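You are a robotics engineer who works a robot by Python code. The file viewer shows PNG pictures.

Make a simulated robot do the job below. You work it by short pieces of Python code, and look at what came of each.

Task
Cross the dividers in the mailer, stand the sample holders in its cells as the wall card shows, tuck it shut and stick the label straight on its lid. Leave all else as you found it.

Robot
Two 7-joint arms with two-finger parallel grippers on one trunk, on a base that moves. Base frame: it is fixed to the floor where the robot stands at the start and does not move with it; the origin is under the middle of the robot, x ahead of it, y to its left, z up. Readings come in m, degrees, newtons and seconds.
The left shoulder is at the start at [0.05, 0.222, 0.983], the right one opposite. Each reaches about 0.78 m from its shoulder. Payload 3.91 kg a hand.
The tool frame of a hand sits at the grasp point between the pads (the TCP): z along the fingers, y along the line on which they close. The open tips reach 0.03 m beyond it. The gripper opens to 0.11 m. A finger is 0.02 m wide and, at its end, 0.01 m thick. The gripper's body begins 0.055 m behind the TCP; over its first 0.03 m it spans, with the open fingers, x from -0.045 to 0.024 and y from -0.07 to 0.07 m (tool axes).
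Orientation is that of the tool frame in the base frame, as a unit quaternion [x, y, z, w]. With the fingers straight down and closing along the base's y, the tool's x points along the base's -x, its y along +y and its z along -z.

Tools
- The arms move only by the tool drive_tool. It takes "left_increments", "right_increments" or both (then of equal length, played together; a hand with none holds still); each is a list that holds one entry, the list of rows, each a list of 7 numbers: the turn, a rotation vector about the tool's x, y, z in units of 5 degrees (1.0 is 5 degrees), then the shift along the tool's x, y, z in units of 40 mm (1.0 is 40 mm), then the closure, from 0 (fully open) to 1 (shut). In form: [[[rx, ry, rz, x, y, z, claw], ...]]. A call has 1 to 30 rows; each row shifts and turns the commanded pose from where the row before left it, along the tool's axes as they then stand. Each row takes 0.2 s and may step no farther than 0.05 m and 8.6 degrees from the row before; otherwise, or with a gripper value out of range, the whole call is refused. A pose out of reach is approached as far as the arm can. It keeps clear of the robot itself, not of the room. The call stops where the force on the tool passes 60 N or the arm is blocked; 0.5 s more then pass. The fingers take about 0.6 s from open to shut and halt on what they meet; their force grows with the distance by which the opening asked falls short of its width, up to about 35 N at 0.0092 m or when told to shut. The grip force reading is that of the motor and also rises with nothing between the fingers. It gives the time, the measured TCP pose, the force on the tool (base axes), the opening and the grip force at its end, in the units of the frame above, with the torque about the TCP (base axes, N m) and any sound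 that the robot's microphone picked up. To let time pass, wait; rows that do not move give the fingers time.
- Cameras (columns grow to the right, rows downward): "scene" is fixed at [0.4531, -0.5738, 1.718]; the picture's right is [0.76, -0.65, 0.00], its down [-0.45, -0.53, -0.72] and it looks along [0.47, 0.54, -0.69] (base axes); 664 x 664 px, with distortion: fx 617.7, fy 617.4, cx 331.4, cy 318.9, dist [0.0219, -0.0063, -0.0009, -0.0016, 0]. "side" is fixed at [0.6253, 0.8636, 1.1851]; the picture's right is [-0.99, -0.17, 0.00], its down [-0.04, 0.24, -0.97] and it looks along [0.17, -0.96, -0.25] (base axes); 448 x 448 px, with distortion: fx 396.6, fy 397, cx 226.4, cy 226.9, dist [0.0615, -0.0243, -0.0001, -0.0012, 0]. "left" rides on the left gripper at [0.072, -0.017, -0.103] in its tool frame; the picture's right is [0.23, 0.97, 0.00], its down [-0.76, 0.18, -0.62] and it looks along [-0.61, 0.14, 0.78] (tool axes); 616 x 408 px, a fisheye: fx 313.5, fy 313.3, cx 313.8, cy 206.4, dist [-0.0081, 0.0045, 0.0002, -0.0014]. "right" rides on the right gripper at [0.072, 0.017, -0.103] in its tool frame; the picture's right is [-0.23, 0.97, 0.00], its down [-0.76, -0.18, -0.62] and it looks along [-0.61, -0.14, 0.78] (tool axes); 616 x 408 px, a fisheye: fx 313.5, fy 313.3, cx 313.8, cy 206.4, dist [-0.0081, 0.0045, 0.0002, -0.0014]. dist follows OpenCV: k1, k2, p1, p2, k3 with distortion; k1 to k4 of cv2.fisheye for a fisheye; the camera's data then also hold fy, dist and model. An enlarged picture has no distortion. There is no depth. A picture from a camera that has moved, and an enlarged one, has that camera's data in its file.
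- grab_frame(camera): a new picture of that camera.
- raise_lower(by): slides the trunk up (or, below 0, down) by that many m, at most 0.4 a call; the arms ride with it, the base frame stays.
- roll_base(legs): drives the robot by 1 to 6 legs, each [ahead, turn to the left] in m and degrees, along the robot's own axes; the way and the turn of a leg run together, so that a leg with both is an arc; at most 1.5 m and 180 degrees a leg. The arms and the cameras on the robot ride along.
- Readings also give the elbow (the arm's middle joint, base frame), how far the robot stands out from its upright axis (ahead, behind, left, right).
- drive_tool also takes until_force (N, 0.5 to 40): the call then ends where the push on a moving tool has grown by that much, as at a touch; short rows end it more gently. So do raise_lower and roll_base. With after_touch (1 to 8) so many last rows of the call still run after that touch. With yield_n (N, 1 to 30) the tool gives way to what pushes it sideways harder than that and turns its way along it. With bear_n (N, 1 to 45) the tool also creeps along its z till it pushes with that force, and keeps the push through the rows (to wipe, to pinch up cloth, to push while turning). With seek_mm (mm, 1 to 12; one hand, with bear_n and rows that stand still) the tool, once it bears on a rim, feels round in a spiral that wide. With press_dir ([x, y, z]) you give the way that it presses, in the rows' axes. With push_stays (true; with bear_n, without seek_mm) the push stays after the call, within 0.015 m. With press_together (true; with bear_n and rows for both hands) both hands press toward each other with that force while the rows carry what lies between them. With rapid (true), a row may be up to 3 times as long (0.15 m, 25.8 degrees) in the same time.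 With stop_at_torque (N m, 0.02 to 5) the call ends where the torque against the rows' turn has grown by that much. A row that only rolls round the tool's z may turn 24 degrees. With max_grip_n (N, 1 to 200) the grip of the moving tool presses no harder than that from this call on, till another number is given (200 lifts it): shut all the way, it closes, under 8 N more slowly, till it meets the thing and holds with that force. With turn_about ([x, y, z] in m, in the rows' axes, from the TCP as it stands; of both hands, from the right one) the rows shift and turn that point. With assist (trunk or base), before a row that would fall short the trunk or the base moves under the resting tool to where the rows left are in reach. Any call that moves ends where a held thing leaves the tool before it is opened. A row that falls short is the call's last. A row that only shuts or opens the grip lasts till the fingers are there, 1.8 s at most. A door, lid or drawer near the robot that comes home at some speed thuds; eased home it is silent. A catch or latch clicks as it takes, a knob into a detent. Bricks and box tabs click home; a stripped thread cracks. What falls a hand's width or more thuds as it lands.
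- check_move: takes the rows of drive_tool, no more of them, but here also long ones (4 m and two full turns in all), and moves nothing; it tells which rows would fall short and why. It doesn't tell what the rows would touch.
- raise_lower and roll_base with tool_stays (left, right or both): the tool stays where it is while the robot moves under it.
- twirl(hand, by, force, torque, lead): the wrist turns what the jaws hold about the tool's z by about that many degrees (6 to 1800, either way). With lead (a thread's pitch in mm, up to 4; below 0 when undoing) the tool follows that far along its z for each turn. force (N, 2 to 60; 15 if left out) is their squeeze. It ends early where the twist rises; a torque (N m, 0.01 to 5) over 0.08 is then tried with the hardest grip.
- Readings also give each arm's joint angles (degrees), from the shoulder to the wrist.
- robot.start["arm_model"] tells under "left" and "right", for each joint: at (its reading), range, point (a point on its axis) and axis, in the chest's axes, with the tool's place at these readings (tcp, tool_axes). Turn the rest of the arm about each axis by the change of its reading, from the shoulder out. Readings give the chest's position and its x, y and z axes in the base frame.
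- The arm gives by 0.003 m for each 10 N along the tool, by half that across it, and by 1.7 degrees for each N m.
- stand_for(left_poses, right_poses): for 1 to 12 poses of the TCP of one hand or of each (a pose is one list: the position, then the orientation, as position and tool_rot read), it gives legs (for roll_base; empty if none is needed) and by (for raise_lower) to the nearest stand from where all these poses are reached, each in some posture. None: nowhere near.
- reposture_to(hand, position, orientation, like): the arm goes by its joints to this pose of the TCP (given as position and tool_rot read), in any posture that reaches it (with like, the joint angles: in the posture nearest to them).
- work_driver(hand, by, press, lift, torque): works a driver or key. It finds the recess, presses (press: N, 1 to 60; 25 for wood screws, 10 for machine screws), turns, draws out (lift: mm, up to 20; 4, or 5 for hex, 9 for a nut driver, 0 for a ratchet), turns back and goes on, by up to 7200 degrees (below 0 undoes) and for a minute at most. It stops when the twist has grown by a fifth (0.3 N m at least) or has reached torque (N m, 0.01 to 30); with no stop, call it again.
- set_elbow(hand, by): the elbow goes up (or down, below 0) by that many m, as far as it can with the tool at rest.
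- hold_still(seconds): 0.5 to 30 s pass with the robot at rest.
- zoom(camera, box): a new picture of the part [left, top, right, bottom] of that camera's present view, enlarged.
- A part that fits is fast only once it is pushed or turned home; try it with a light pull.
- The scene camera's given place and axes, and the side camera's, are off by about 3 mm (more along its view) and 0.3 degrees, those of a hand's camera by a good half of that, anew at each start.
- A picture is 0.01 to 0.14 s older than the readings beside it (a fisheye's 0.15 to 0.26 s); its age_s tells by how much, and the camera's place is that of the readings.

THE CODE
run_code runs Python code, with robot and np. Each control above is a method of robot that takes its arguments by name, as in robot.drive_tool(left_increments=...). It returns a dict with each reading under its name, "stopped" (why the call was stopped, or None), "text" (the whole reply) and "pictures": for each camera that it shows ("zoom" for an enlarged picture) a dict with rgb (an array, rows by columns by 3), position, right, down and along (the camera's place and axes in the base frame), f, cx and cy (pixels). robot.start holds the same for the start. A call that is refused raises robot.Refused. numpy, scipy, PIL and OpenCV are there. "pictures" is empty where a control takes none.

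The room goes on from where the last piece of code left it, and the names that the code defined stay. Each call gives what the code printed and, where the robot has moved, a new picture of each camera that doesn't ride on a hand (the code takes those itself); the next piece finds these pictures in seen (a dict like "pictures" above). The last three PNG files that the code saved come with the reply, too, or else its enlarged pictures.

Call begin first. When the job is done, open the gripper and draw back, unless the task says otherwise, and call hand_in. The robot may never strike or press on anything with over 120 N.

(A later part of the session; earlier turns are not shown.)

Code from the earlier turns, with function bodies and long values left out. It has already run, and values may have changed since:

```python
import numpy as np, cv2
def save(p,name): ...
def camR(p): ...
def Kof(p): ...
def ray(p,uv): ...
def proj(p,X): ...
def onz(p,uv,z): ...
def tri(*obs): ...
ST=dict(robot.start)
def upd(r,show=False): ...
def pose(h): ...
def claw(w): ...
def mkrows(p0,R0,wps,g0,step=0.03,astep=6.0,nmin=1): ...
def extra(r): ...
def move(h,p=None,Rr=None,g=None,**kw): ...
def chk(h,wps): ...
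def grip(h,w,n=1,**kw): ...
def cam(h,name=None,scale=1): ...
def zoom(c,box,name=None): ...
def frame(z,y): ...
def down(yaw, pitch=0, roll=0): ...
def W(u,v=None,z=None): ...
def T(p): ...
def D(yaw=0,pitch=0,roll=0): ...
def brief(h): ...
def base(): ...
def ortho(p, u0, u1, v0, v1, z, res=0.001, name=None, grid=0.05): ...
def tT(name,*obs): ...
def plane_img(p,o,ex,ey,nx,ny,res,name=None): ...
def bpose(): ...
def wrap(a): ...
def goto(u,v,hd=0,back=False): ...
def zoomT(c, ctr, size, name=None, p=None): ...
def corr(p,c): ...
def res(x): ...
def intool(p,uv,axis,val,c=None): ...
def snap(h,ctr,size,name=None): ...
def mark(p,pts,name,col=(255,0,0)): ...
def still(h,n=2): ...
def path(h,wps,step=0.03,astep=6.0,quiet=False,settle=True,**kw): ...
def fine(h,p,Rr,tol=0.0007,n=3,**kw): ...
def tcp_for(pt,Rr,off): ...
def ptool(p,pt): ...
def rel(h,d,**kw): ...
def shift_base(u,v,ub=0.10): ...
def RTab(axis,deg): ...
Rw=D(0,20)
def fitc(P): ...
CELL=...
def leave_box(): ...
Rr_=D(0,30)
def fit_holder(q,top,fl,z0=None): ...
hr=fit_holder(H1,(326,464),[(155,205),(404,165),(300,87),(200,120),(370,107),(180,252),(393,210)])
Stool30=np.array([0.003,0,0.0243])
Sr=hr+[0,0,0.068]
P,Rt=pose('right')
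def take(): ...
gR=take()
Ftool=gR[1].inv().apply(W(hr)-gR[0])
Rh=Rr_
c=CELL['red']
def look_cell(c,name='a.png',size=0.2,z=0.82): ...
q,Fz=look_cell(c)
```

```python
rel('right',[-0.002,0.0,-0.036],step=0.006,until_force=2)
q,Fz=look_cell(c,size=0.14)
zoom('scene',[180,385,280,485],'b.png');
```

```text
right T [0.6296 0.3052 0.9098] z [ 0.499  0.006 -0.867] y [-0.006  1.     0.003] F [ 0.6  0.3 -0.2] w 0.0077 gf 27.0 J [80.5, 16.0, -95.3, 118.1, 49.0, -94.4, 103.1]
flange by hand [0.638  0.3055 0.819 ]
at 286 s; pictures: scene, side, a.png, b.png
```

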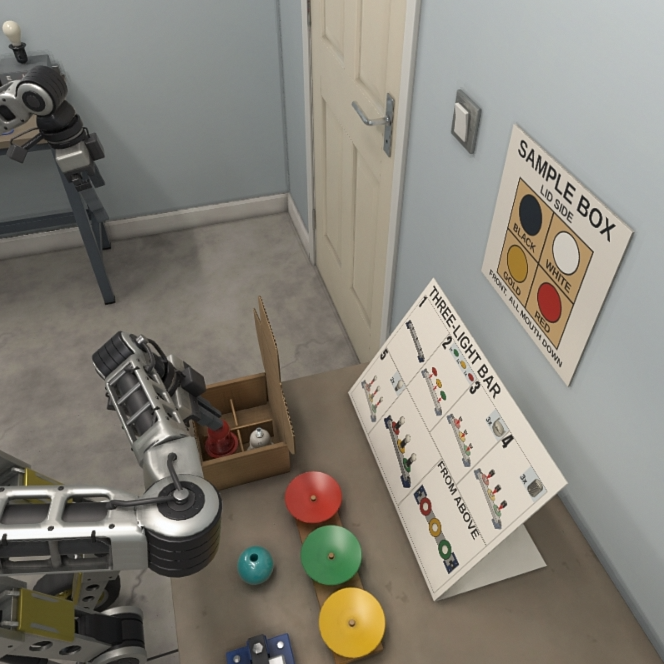

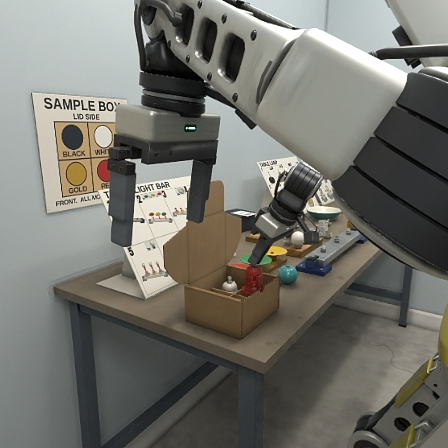

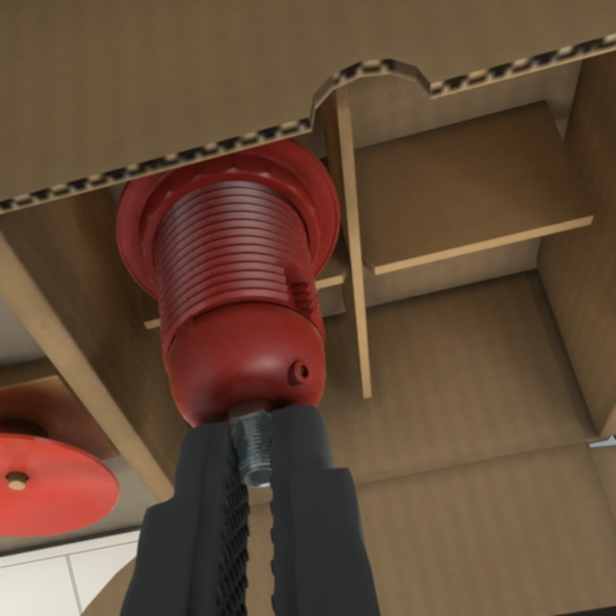

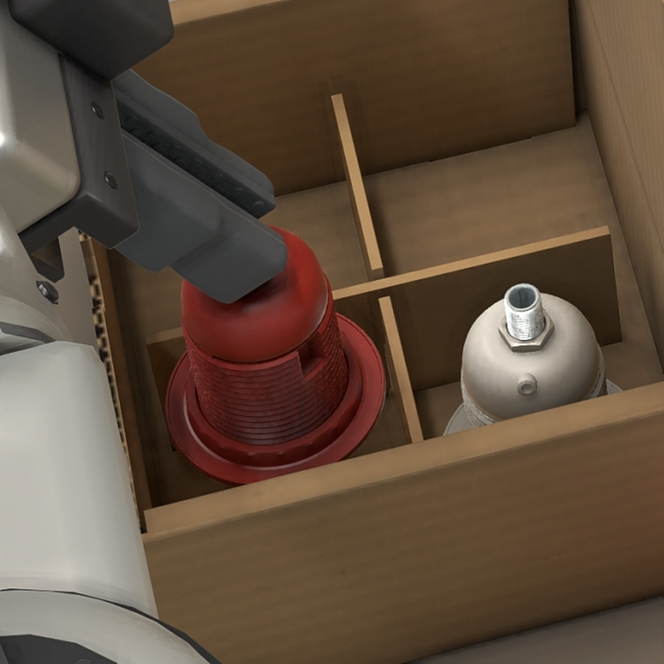

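```python
def setdown():
    r=rel('right',[0,0,-0.042],step=0.006,until_force=2)
    if r['stopped']: return False
    r=rel('right',[0,0,-0.022],step=0.003,until_force=1.8)
    P,Rt=pose('right'); F=T(P+Rt.apply(Ftool)); print('flange by hand',F); return F[2]<0.768
if setdown():
    leave_box()
    q=snap('right',[0.665,0.335,0.81],0.2,'a.png')
    path('right',[(W(0.60,0.26,1.0),Rw),(W(0.60,0.08,1.04),Rw)])
    zoom('scene',[170,350,310,500],'b.png')
```

```text
right T [0.6294 0.3061 0.8704] z [ 0.5    0.008 -0.866] y [-0.007  1.     0.005] F [-0.2 -0.8 -0.7] w 0.0077 gf 27.2 J [76.7, 15.5, -100.8, 115.2, 43.0, -89.9, 104.6]
STOPPED: stopped in row 7 (right hand): the force on the tool changed by as much as was asked; the commanded pose now lies on the row's line, as far along as the tool got
right T [0.6287 0.3069 0.8557] z [ 0.501  0.002 -0.865] y [0.    1.    0.003] F [-0.4 -0.7  0.6] w 0.0077 gf 27.3 J [75.1, 15.3, -101.9, 114.2, 40.9, -89.3, 105.4]
flange by hand [0.6373 0.3072 0.765 ]
right T [0.6283 0.305  0.8577] z [ 0.5    0.    -0.866] y [0.001 1.    0.001] F [ 1.3 -0.3 -0.4] w 0.0238 gf 0.0 J [75.1, 15.3, -101.9, 114.1, 40.9, -89.2, 105.3]
right T [0.6007 0.08   1.0414] z [ 0.343 -0.001 -0.939] y [ 0.001  1.    -0.001] F [ 0.9 -0.5  0.8] w 0.0238 gf 0.0 J [90.7, 66.4, -72.8, 137.4, 84.3, -95.5, 70.6]
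at 296 s; pictures: scene, side, a.png, b.png
```

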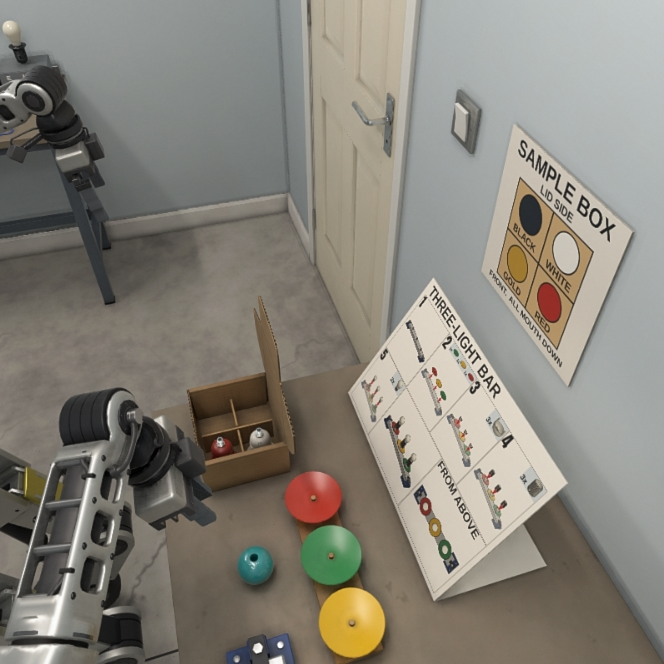

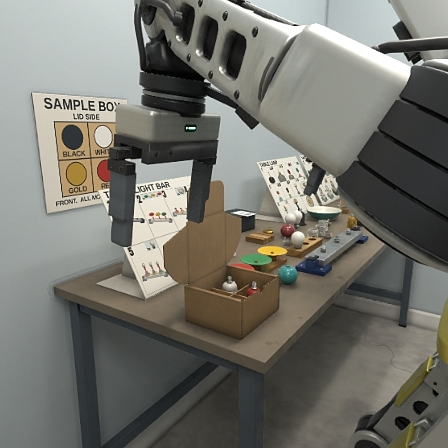

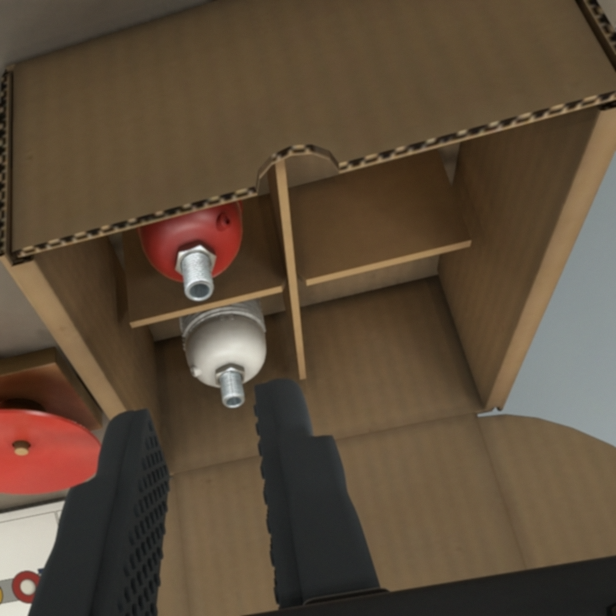

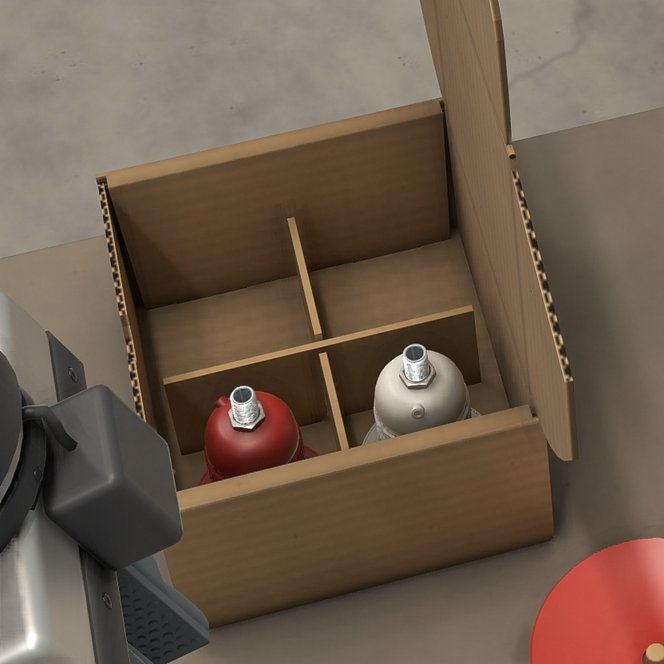

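```python
shift_base(0.28,-0.33)
move('right',W(0.68,-0.75,1.10),D(-35,10))
P3=cam('right')
zoom('right',[130,10,380,260],'a.png')
move('right',W(0.72,-0.58,0.98),D(0,20))
move('right',W(0.84,-0.565,0.90),D(0,20),claw(0.05),step=0.02)
H1=snap('right',[0.905,-0.555,0.80],0.13,'c.png')
ortho(P3,0.5,1.2,-1.5,-0.45,0.76,0.001,'b.png',grid=0.1);
```

```text
base T [ 0.2862 -0.3325] hd -3.0 chest z 1.1494 out [0.377, 0.293, 0.579, 0.548] t 310.3
right T [ 0.6829 -0.7481  1.0994] z [ 0.14  -0.102 -0.985] y [ 0.577  0.816 -0.002] F [-0.8 -0.5 -0.2] w 0.0238 gf 0.0 J [93.6, 71.2, -67.0, 101.6, 87.3, -111.0, 60.7]
right T [ 0.7169 -0.5813  0.9824] z [ 0.345  0.    -0.939] y [-0.005  1.    -0.001] F [ 0.2 -0.   0.1] w 0.0238 gf 0.0 J [81.0, 58.5, -75.7, 119.1, 72.3, -86.9, 55.9]
right T [ 0.8399 -0.5647  0.8982] z [ 0.337 -0.001 -0.942] y [ 0.001  1.    -0.   ] F [-0.7  0.3  0.6] w 0.0501 gf 0.1 J [74.5, 39.3, -79.1, 85.4, 64.3, -75.4, 43.9]
at 317 s; pictures: scene, side, a.png, c.png, b.png
```

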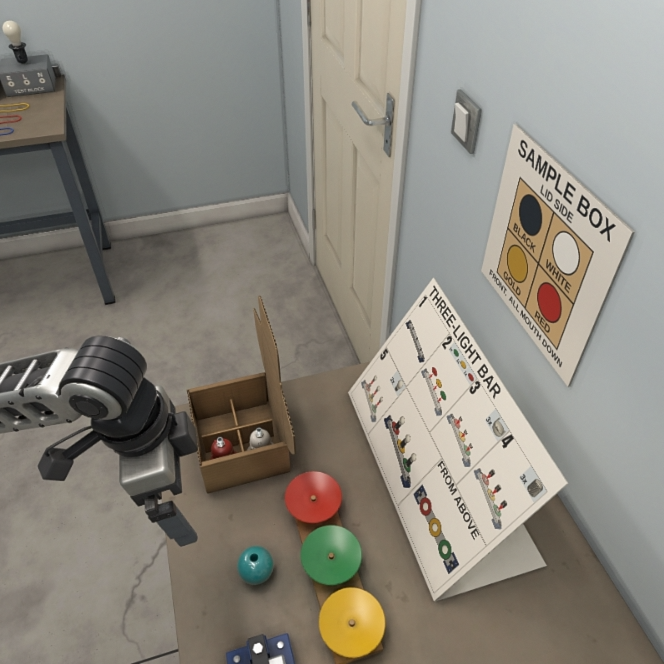

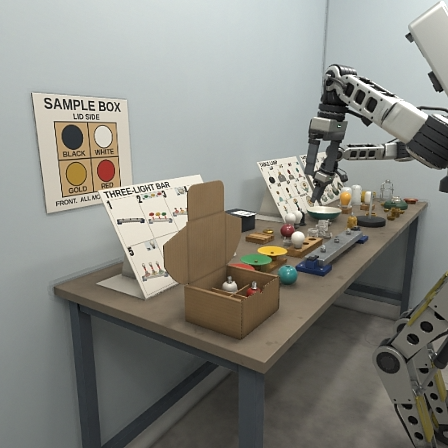

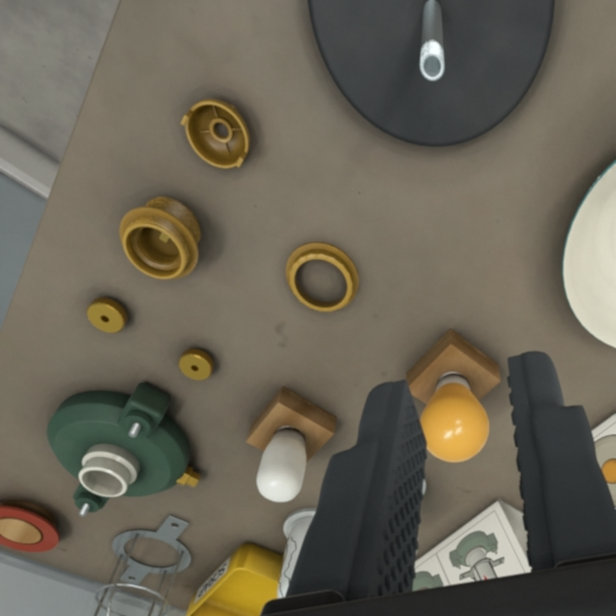

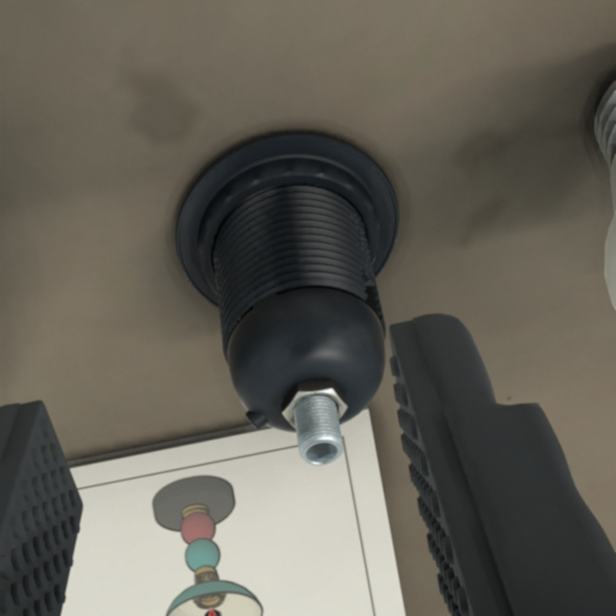

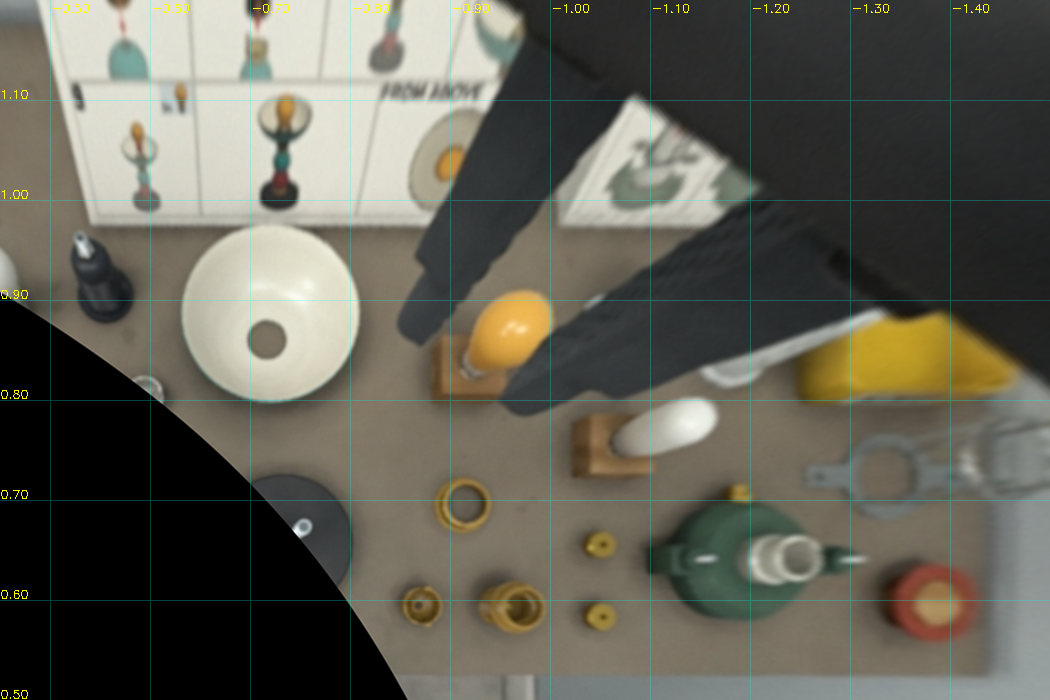

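```python
hb=fit_holder(H1,(321,451),[(176,240),(399,213),(297,131),(215,163),(365,155),(198,287),(387,258)])
Stool20=np.array([0.003,0,0.024])
Sb=hb+[0,0,0.068]
move('right',tcp_for(Sb+[-0.008,0,0.025],Rw,Stool20),Rw,claw(0.03),step=0.015)
move('right',tcp_for(Sb,Rw,Stool20),Rw,step=0.006,until_force=3)
P,Rt=pose('right'); print('stem in tool',Rt.inv().apply(W(Sb)-P))
q=snap('right',Sb+[0,0,-0.01],0.08,'a.png'); mark(q,[Sb+[0,0,0.005]],'a.png')
```

```text
holder [ 0.9037 -0.5527  0.7624] res [-0.1  0.1  0.5 -0.2 -0.4 -0.8 -0.3  0.2 -0.3  0.1] top only [ 0.9043 -0.5529  0.835 ]
right T [ 0.8885 -0.5526  0.8792] z [ 0.348  0.001 -0.938] y [0.003 1.    0.003] F [-0.1 -0.9  1.5] w 0.0294 gf 0.0 J [74.3, 29.3, -79.7, 67.6, 64.5, -70.5, 36.9]
right T [ 0.8996 -0.5529  0.8553] z [ 0.342  0.002 -0.94 ] y [-0.007  1.    -0.   ] F [-0.1 -1.   0.7] w 0.0294 gf 0.0 J [72.5, 26.1, -79.8, 61.0, 64.3, -67.6, 33.5]
stem in tool [0.0047 0.0002 0.0248]
at 320 s; pictures: scene, side, a.png
```

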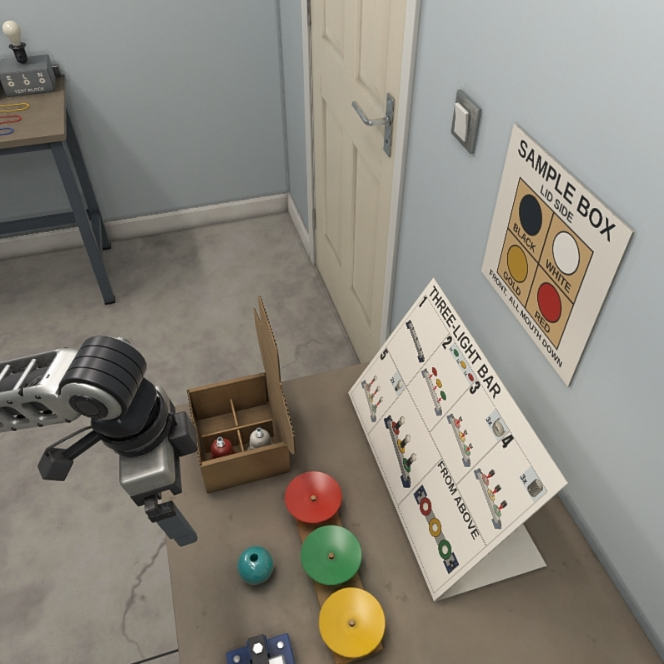

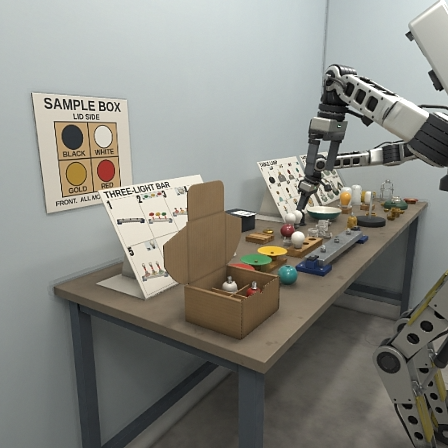

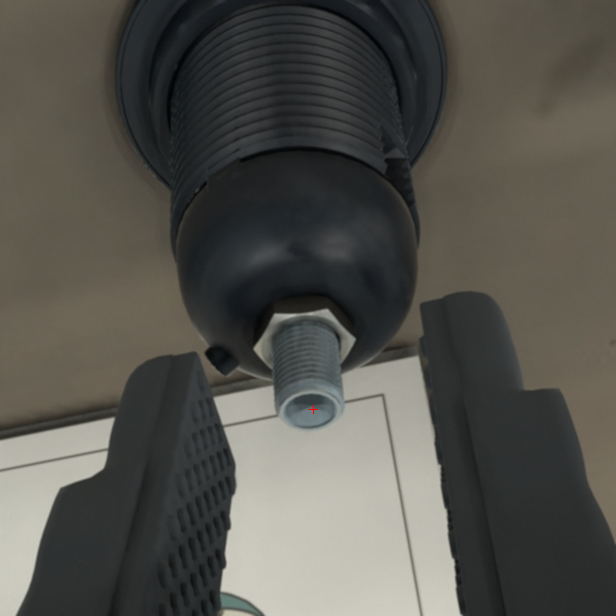

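```python
rel('right',[-0.0008,0,-0.0015],until_force=3)
gK=take()
Ftool=gK[1].inv().apply(W(hb)-gK[0]); Ftool[1]=0; print(Ftool); Rh=Rw
q=snap('right',Sb+[0,0,0.0],0.1,'b.png')
```

```text
right T [ 0.899  -0.5537  0.8542] z [ 0.34   0.001 -0.94 ] y [-0.005  1.    -0.   ] F [-0.2 -1.5 -0.1] w 0.0294 gf 0.0 J [72.3, 26.2, -79.8, 60.9, 64.2, -67.4, 33.4]
right T [ 0.899  -0.5537  0.8542] z [ 0.34   0.001 -0.94 ] y [-0.005  1.    -0.   ] F [ 0.4 -0.  -0.3] w 0.0152 gf 0.1 J [72.3, 26.2, -79.8, 60.9, 64.2, -67.4, 33.4]
right T [ 0.8989 -0.5536  0.8542] z [ 0.34   0.001 -0.94 ] y [-0.005  1.    -0.   ] F [-0.1 -0.6  0.4] w 0.0081 gf 27.3 J [72.3, 26.2, -79.8, 60.9, 64.2, -67.4, 33.4]
right T [ 0.8984 -0.5518  0.8733] z [ 0.339 -0.001 -0.941] y [-0.005  1.    -0.003] F [-0.2  1.  -0.6] w 0.0081 gf 27.5 J [73.9, 27.0, -78.9, 63.0, 64.6, -70.0, 34.0]
[0.0268 0.     0.0879]
at 325 s; pictures: scene, side, b.png
```

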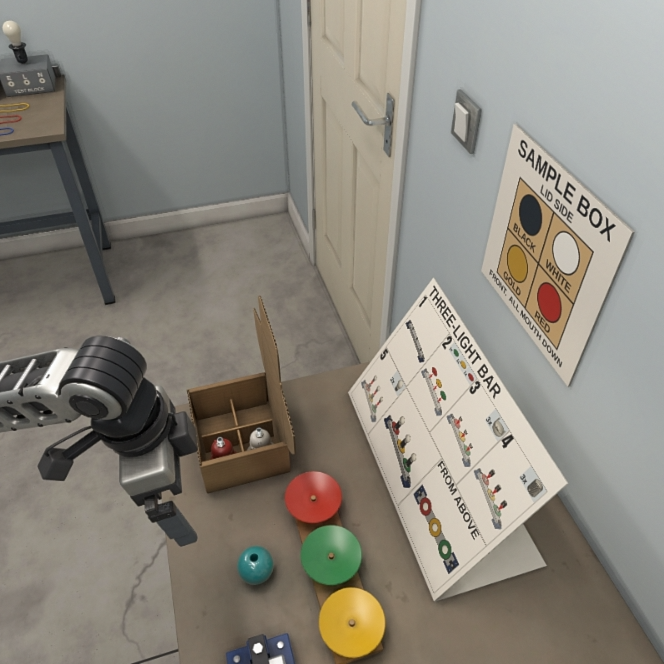

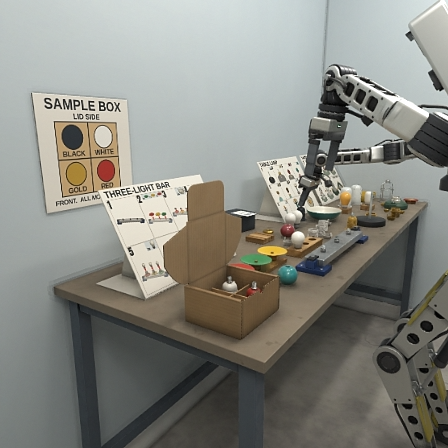

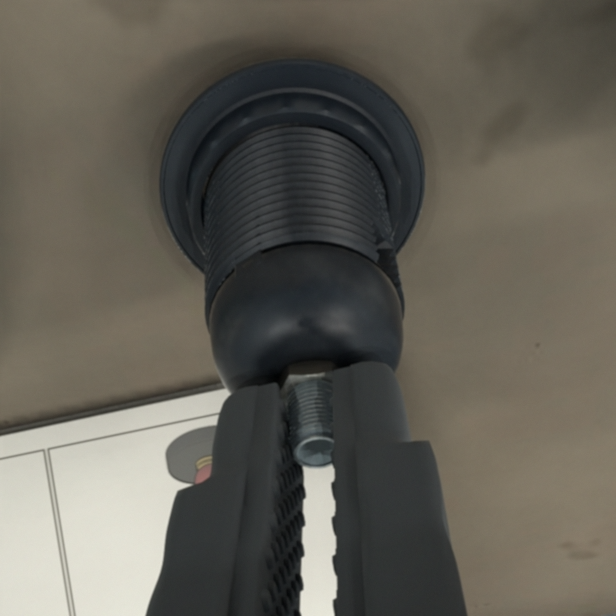

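```python
path('right',[(W(0.895,-0.552,0.99),Rh),(W(0.66,-0.56,1.02),Rh)],step=0.025)
shift_base(0.25,0.32)
c=CELL['black']
path('right',[(tcp_for([0.66,c[1]-0.02,0.895],Rh,Ftool),Rh),(tcp_for([c[0]-0.003,c[1],0.87],Rh,Ftool),Rh),(tcp_for([c[0]-0.003,c[1],0.855],Rh,Ftool),Rh)],step=0.02)
q,Fz=look_cell(c,size=0.18)
zoom('scene',[195,355,305,465],'b.png');
```

```text
right T [ 0.6589 -0.5616  1.0201] z [ 0.345  0.005 -0.938] y [0.002 1.    0.006] F [-0.1 -0.5 -0.3] w 0.0081 gf 27.6 J [82.2, 60.7, -69.5, 131.8, 77.6, -94.5, 65.5]
base T [0.2511 0.3174] hd -0.3 chest z 1.1448 out [0.41, 0.293, 0.58, 0.535] t 344.8
right T [0.7008 0.3705 0.9462] z [ 0.346 -0.    -0.938] y [-0.001  1.    -0.   ] F [ 0.6 -0.7  0.2] w 0.0081 gf 27.1 J [81.5, 6.0, -84.6, 93.0, 61.5, -93.2, 84.8]
flange by hand [0.7061 0.3705 0.8545]
at 349 s; pictures: scene, side, a.png, b.png
```

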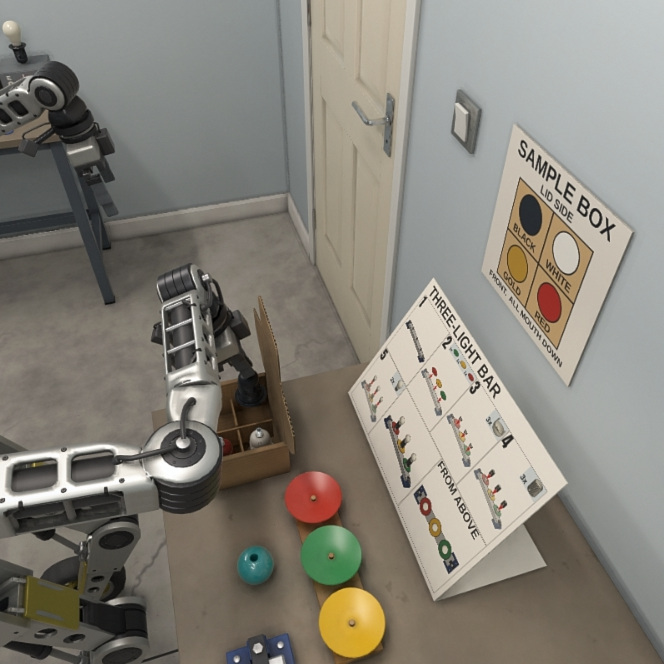

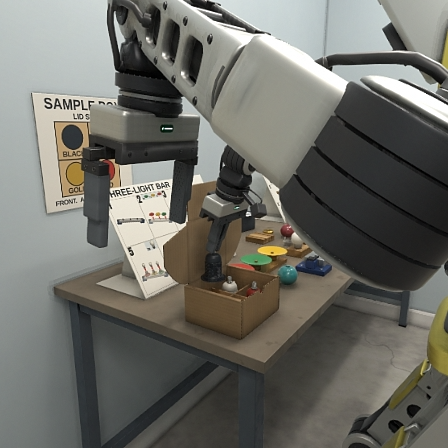

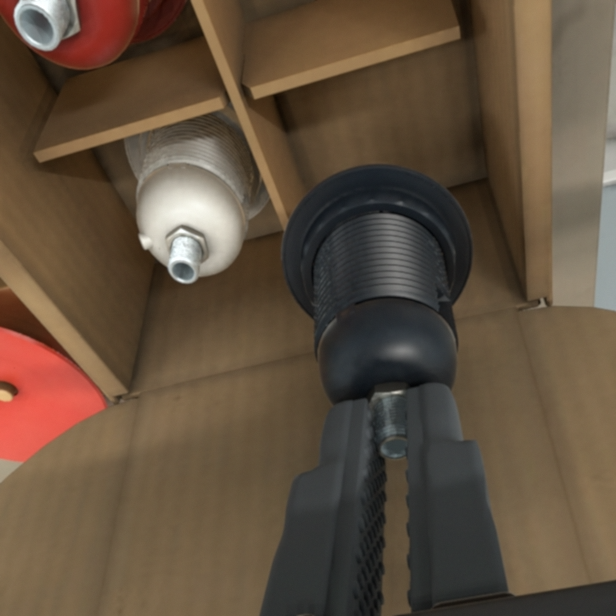

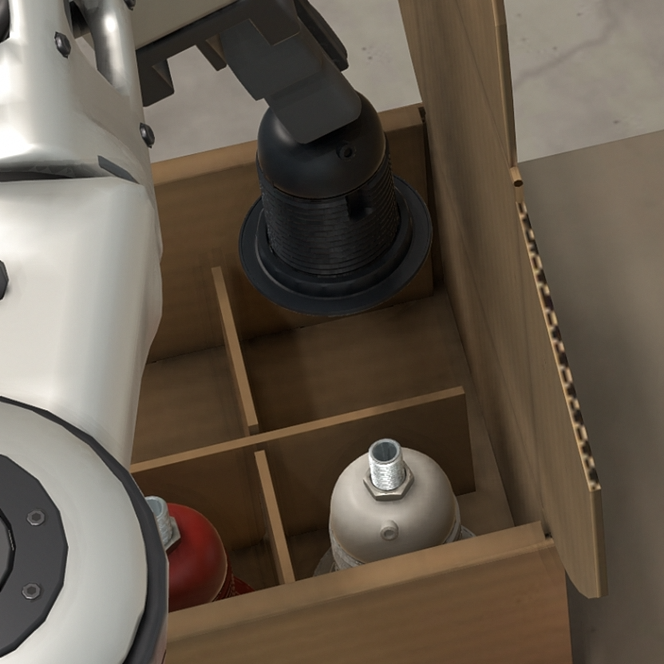

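```python
cc,rr=fitc(T(onz(q,[(282,258),(472,243),(380,164),(310,192),(445,186),(298,302),(461,290)],Fz[2]+0.002))); print(cc,rr)
Ae=T(onz(q,[(254,98),(461,37)],0.815)); Be=T(onz(q,[(238,88),(286,212)],0.815)); Wl=T(onz(q,[(528,300),(513,0),(127,392)],0.847))
print('A rear edge',Ae,'B left edge',Be,'wall',Wl)
du=Ae[:,0].mean()+0.0284+0.0035-cc[0]; dv=Be[:,1].mean()+0.0284+0.003-cc[1]; print(du,dv)
rel('right',[du,dv,-0.008],step=0.004,until_force=2)
rel('right',[0,0,-0.025],step=0.006,until_force=2)
q,Fz=look_cell(c,size=0.15)
zoom('scene',[195,355,305,465],'b.png');
```

```text
[0.7072 0.3713] 0.02828961506502424
A rear edge [[0.6735 0.3445 0.815 ]
 [0.6735 0.4061 0.815 ]] B left edge [[0.67   0.3411 0.815 ]
 [0.7083 0.3409 0.815 ]] wall [[0.7411 0.4165 0.847 ]
 [0.6574 0.4159 0.847 ]
 [0.7412 0.2655 0.847 ]]
-0.0017536913939261156 0.0011041239778256662
right T [0.6985 0.3724 0.9393] z [ 0.346  0.002 -0.938] y [-0.003  1.     0.001] F [-0.3  0.3 -0.8] w 0.0081 gf 27.8 J [80.7, 5.7, -85.2, 93.0, 60.8, -92.8, 85.2]
right T [0.6987 0.3707 0.9139] z [ 0.344 -0.001 -0.939] y [-0.001  1.    -0.001] F [-1.   0.6  0.4] w 0.0081 gf 26.8 J [79.9, 5.9, -88.2, 92.4, 59.9, -89.9, 86.0]
flange by hand [0.7038 0.3706 0.8222]
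at 352 s; pictures: scene, side, a.png, b.png
```

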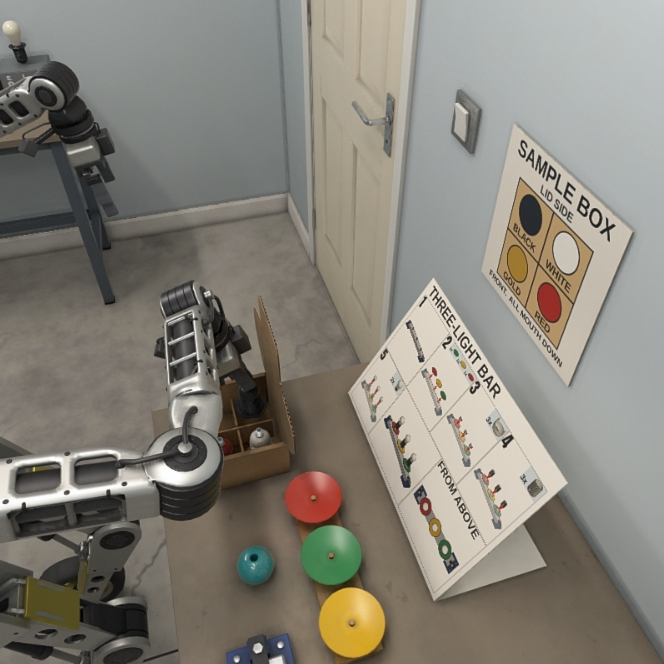

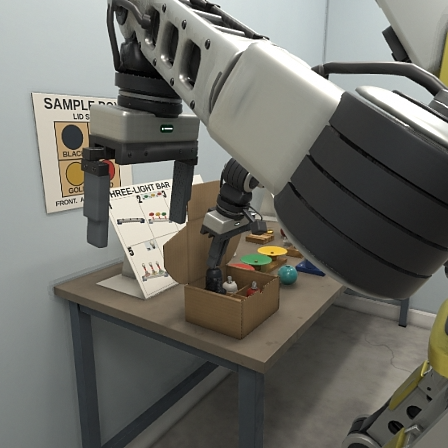

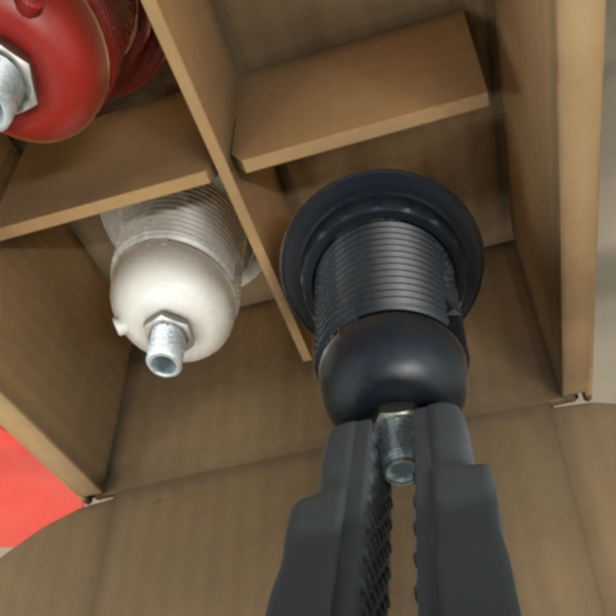

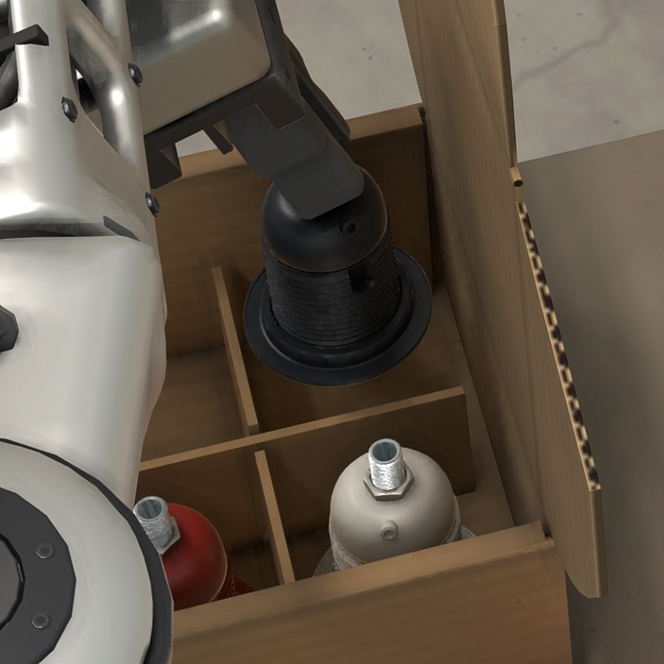

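```python
rel('right',[0,0.0007,-0.003],until_force=2)
if setdown():
    leave_box()
    q=snap('right',[0.69,0.345,0.81],0.2,'a.png')
    path('right',[(W(0.61,0.28,1.0),Rw),(W(0.61,0.10,1.04),Rw)])
    zoom('scene',[170,350,310,500],'b.png')
    shift_base(0.20,-0.35)
    move('right',W(0.625,-0.595,0.90),Rw,claw(0.05),step=0.025)
    H1=snap('right',[0.69,-0.585,0.80],0.13,'c.png')
```

```text
right T [0.7005 0.3731 0.9111] z [ 0.346 -0.    -0.938] y [-0.001  1.    -0.   ] F [-0.5 -0.3 -0.3] w 0.0081 gf 27.2 J [79.7, 5.7, -88.3, 92.2, 59.6, -89.8, 86.1]
right T [0.7    0.3742 0.8698] z [ 0.345 -0.002 -0.939] y [-0.     1.    -0.003] F [ 0.5  0.2 -0.6] w 0.0081 gf 27.5 J [75.5, 5.3, -91.3, 89.9, 55.5, -86.1, 86.2]
STOPPED: stopped in row 7 (right hand): the force on the tool changed by as much as was asked; the commanded pose now lies on the row's line, as far along as the tool got
right T [0.6999 0.3737 0.8561] z [ 0.343 -0.003 -0.939] y [-0.     1.    -0.003] F [ 0.2 -0.2  1.1] w 0.0081 gf 27.0 J [74.1, 5.1, -92.0, 88.9, 54.1, -84.9, 86.1]
flange by hand [0.7049 0.3735 0.7643]
right T [0.6999 0.3737 0.8561] z [ 0.343 -0.003 -0.939] y [-0.     1.    -0.003] F [ 0.9 -0.3 -0.2] w 0.0241 gf 0.0 J [74.1, 5.1, -92.0, 88.9, 54.1, -84.9, 86.1]
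right T [0.6107 0.1019 1.0391] z [ 0.338  0.004 -0.941] y [-0.002  1.     0.004] F [-0.6 -0.1 -0.2] w 0.0241 gf 0.1 J [91.3, 64.2, -72.7, 136.0, 85.0, -95.9, 70.4]
base T [ 0.2012 -0.3506] hd -1.8 chest z 1.1381 out [0.383, 0.293, 0.58, 0.543] t 376.4
right T [ 0.6252 -0.5944  0.8992] z [ 0.345 -0.001 -0.939] y [ 0.004  1.    -0.   ] F [-0.8  0.7  0. ] w 0.0503 gf 0.1 J [77.7, 61.3, -88.2, 121.5, 62.5, -75.3, 61.9]
at 378 s; pictures: scene, side, a.png, b.png, c.png
```

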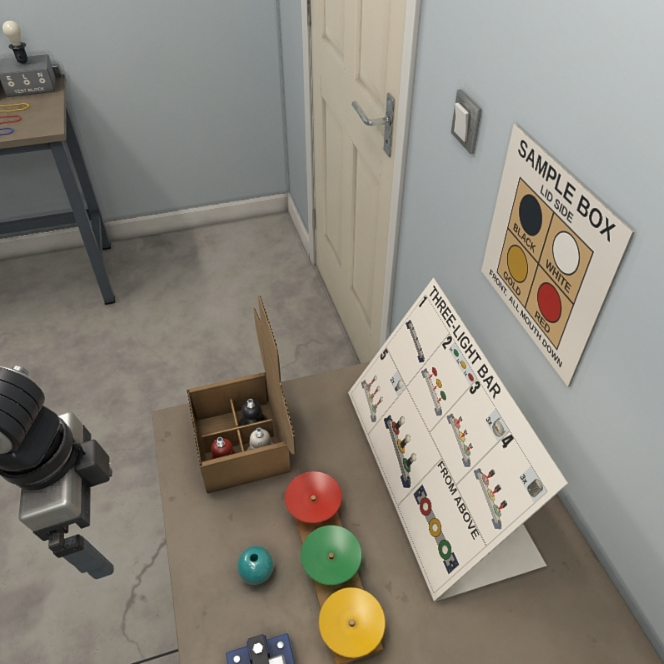

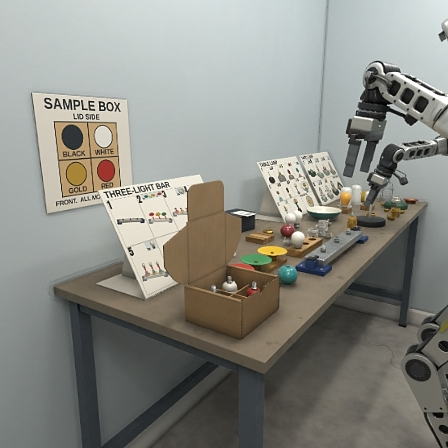

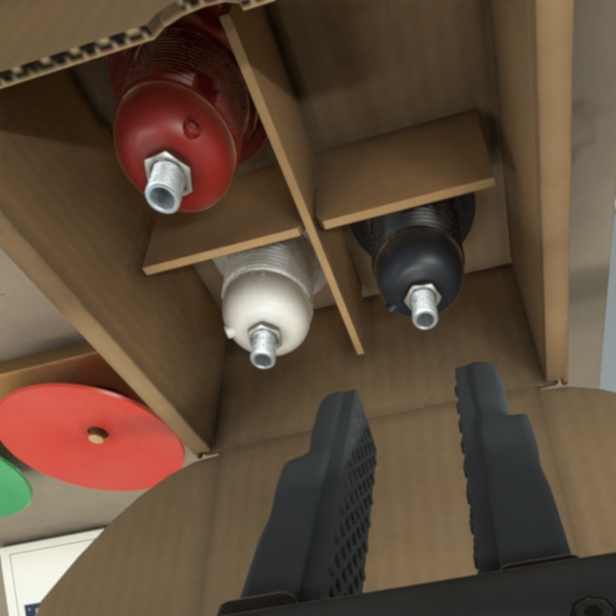

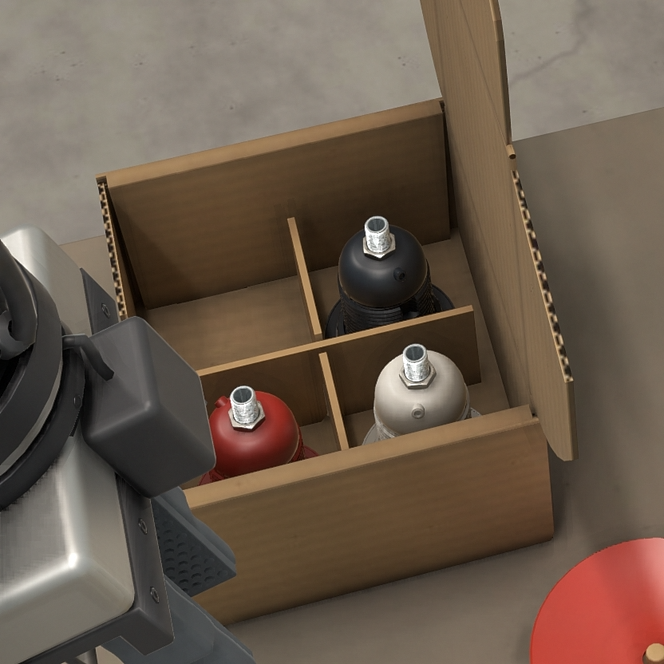

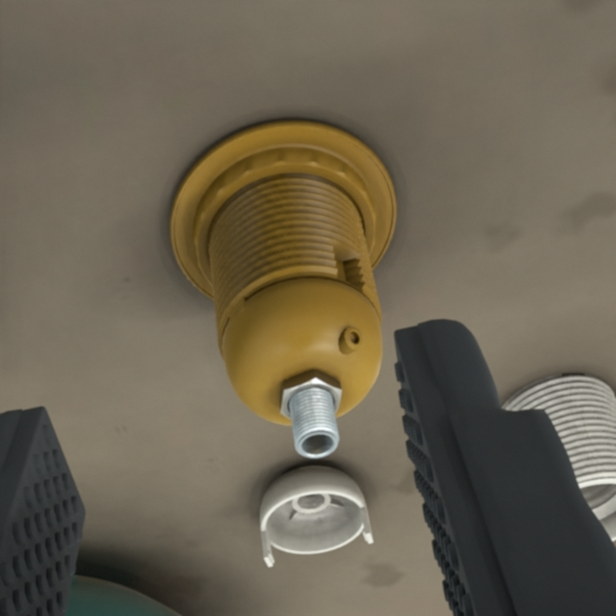

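```python
hg=fit_holder(H1,(317,443),[(171,230),(397,203),(293,120),(210,152),(362,144),(192,279),(384,252)])
Sg=hg+[0,0,0.068]
move('right',tcp_for(Sg+[-0.008,0,0.025],Rw,Stool20),Rw,claw(0.03),step=0.015)
move('right',tcp_for(Sg+[0,0,-0.0005],Rw,Stool20),Rw,step=0.006,until_force=3)
P,Rt=pose('right'); print('stem in tool',Rt.inv().apply(W(Sg)-P))
q=snap('right',Sg+[0,0,-0.01],0.08,'a.png'); mark(q,[Sg+[0,0,0.005]],'a.png')
```

```text
holder [ 0.6862 -0.583   0.7618] res [-0.1  0.2  0.4 -0.2 -0.3 -0.5 -0.   0.1 -0.3 -0. ] top only [ 0.686  -0.5831  0.835 ]
right T [ 0.6719 -0.5822  0.8788] z [ 0.344  0.002 -0.939] y [-0.003  1.     0.001] F [ 1.   0.3 -0.2] w 0.0297 gf 0.1 J [76.0, 53.1, -88.2, 109.3, 61.9, -72.8, 58.2]
right T [ 0.6829 -0.5833  0.8537] z [ 0.336  0.003 -0.942] y [0.    1.    0.004] F [ 0.4 -0.8 -0.1] w 0.0297 gf 0.0 J [73.4, 51.4, -88.9, 105.0, 60.5, -69.7, 56.8]
stem in tool [0.0049 0.0003 0.0236]
at 381 s; pictures: scene, side, a.png
```

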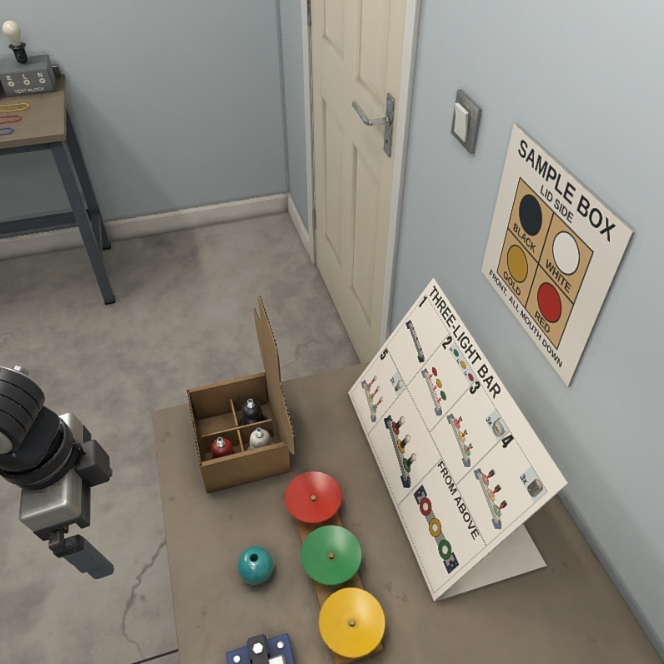

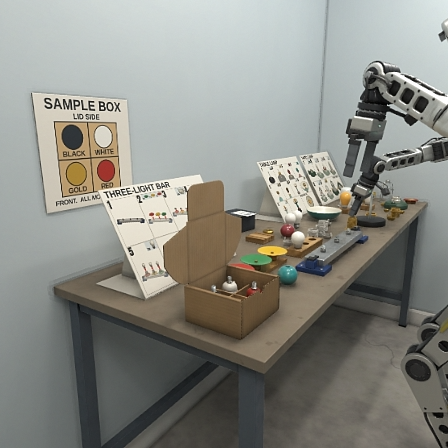

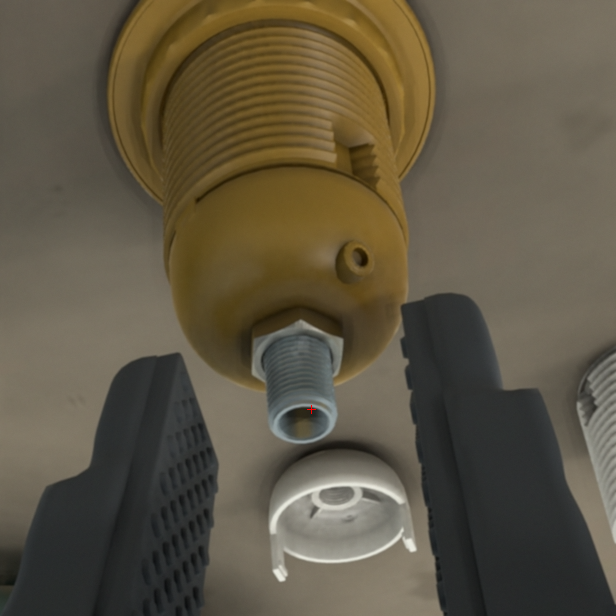

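```python
gG=take()
Ftool=gG[1].inv().apply(W(hg+[0.001,0,0])-gG[0]); Ftool[1]=0; print(Ftool); Rh=Rw
q=snap('right',Sg+[0,0,0.0],0.1,'c.png')
if 0.007<ST['right_grip_width']<0.0105:
    path('right',[(W(0.68,-0.583,0.99),Rh),(W(0.58,-0.58,1.02),Rh)],step=0.025)
    shift_base(0.23,0.32)
    c=CELL['gold']
    path('right',[(tcp_for([0.63,c[1]-0.02,0.895],Rh,Ftool),Rh),(tcp_for([c[0]-0.003,c[1],0.87],Rh,Ftool),Rh),(tcp_for([c[0]-0.003,c[1],0.855],Rh,Ftool),Rh)],step=0.02)
    q,Fz=look_cell(c,size=0.18)
    zoom('scene',[180,355,290,465],'b.png');
```

```text
right T [ 0.6829 -0.5832  0.8536] z [ 0.336  0.003 -0.942] y [0.    1.    0.004] F [-0.2 -0.1  0.2] w 0.0148 gf 0.0 J [73.4, 51.4, -88.9, 105.0, 60.4, -69.7, 56.8]
right T [ 0.6829 -0.5832  0.8535] z [ 0.336  0.003 -0.942] y [0.    1.    0.004] F [-0.7  0.   0. ] w 0.0081 gf 27.8 J [73.4, 51.4, -88.9, 105.0, 60.4, -69.7, 56.8]
right T [ 0.6821 -0.5836  0.8729] z [ 0.336  0.003 -0.942] y [0.    1.    0.004] F [ 0.1 -0.5 -1. ] w 0.0081 gf 27.8 J [75.1, 51.9, -87.6, 106.3, 62.4, -72.1, 56.3]
[0.0267 0.     0.0878]
right T [ 0.5798 -0.5801  1.02  ] z [ 0.346 -0.    -0.938] y [-0.001  1.    -0.   ] F [ 0.5 -0.6 -0.6] w 0.0081 gf 28.0 J [89.7, 63.4, -76.5, 132.1, 80.2, -91.7, 65.6]
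base T [0.2296 0.3187] hd -1.7 chest z 1.1411 out [0.408, 0.293, 0.58, 0.54] t 401.5
right T [0.6347 0.372  0.9473] z [ 0.348  0.001 -0.937] y [-0.007  1.    -0.001] F [ 0.9 -0.6 -0.9] w 0.0081 gf 29.5 J [85.0, 5.0, -88.4, 100.9, 65.1, -93.3, 93.0]
flange by hand [0.6402 0.3719 0.8557]
at 405 s; pictures: scene, side, c.png, a.png, b.png
```

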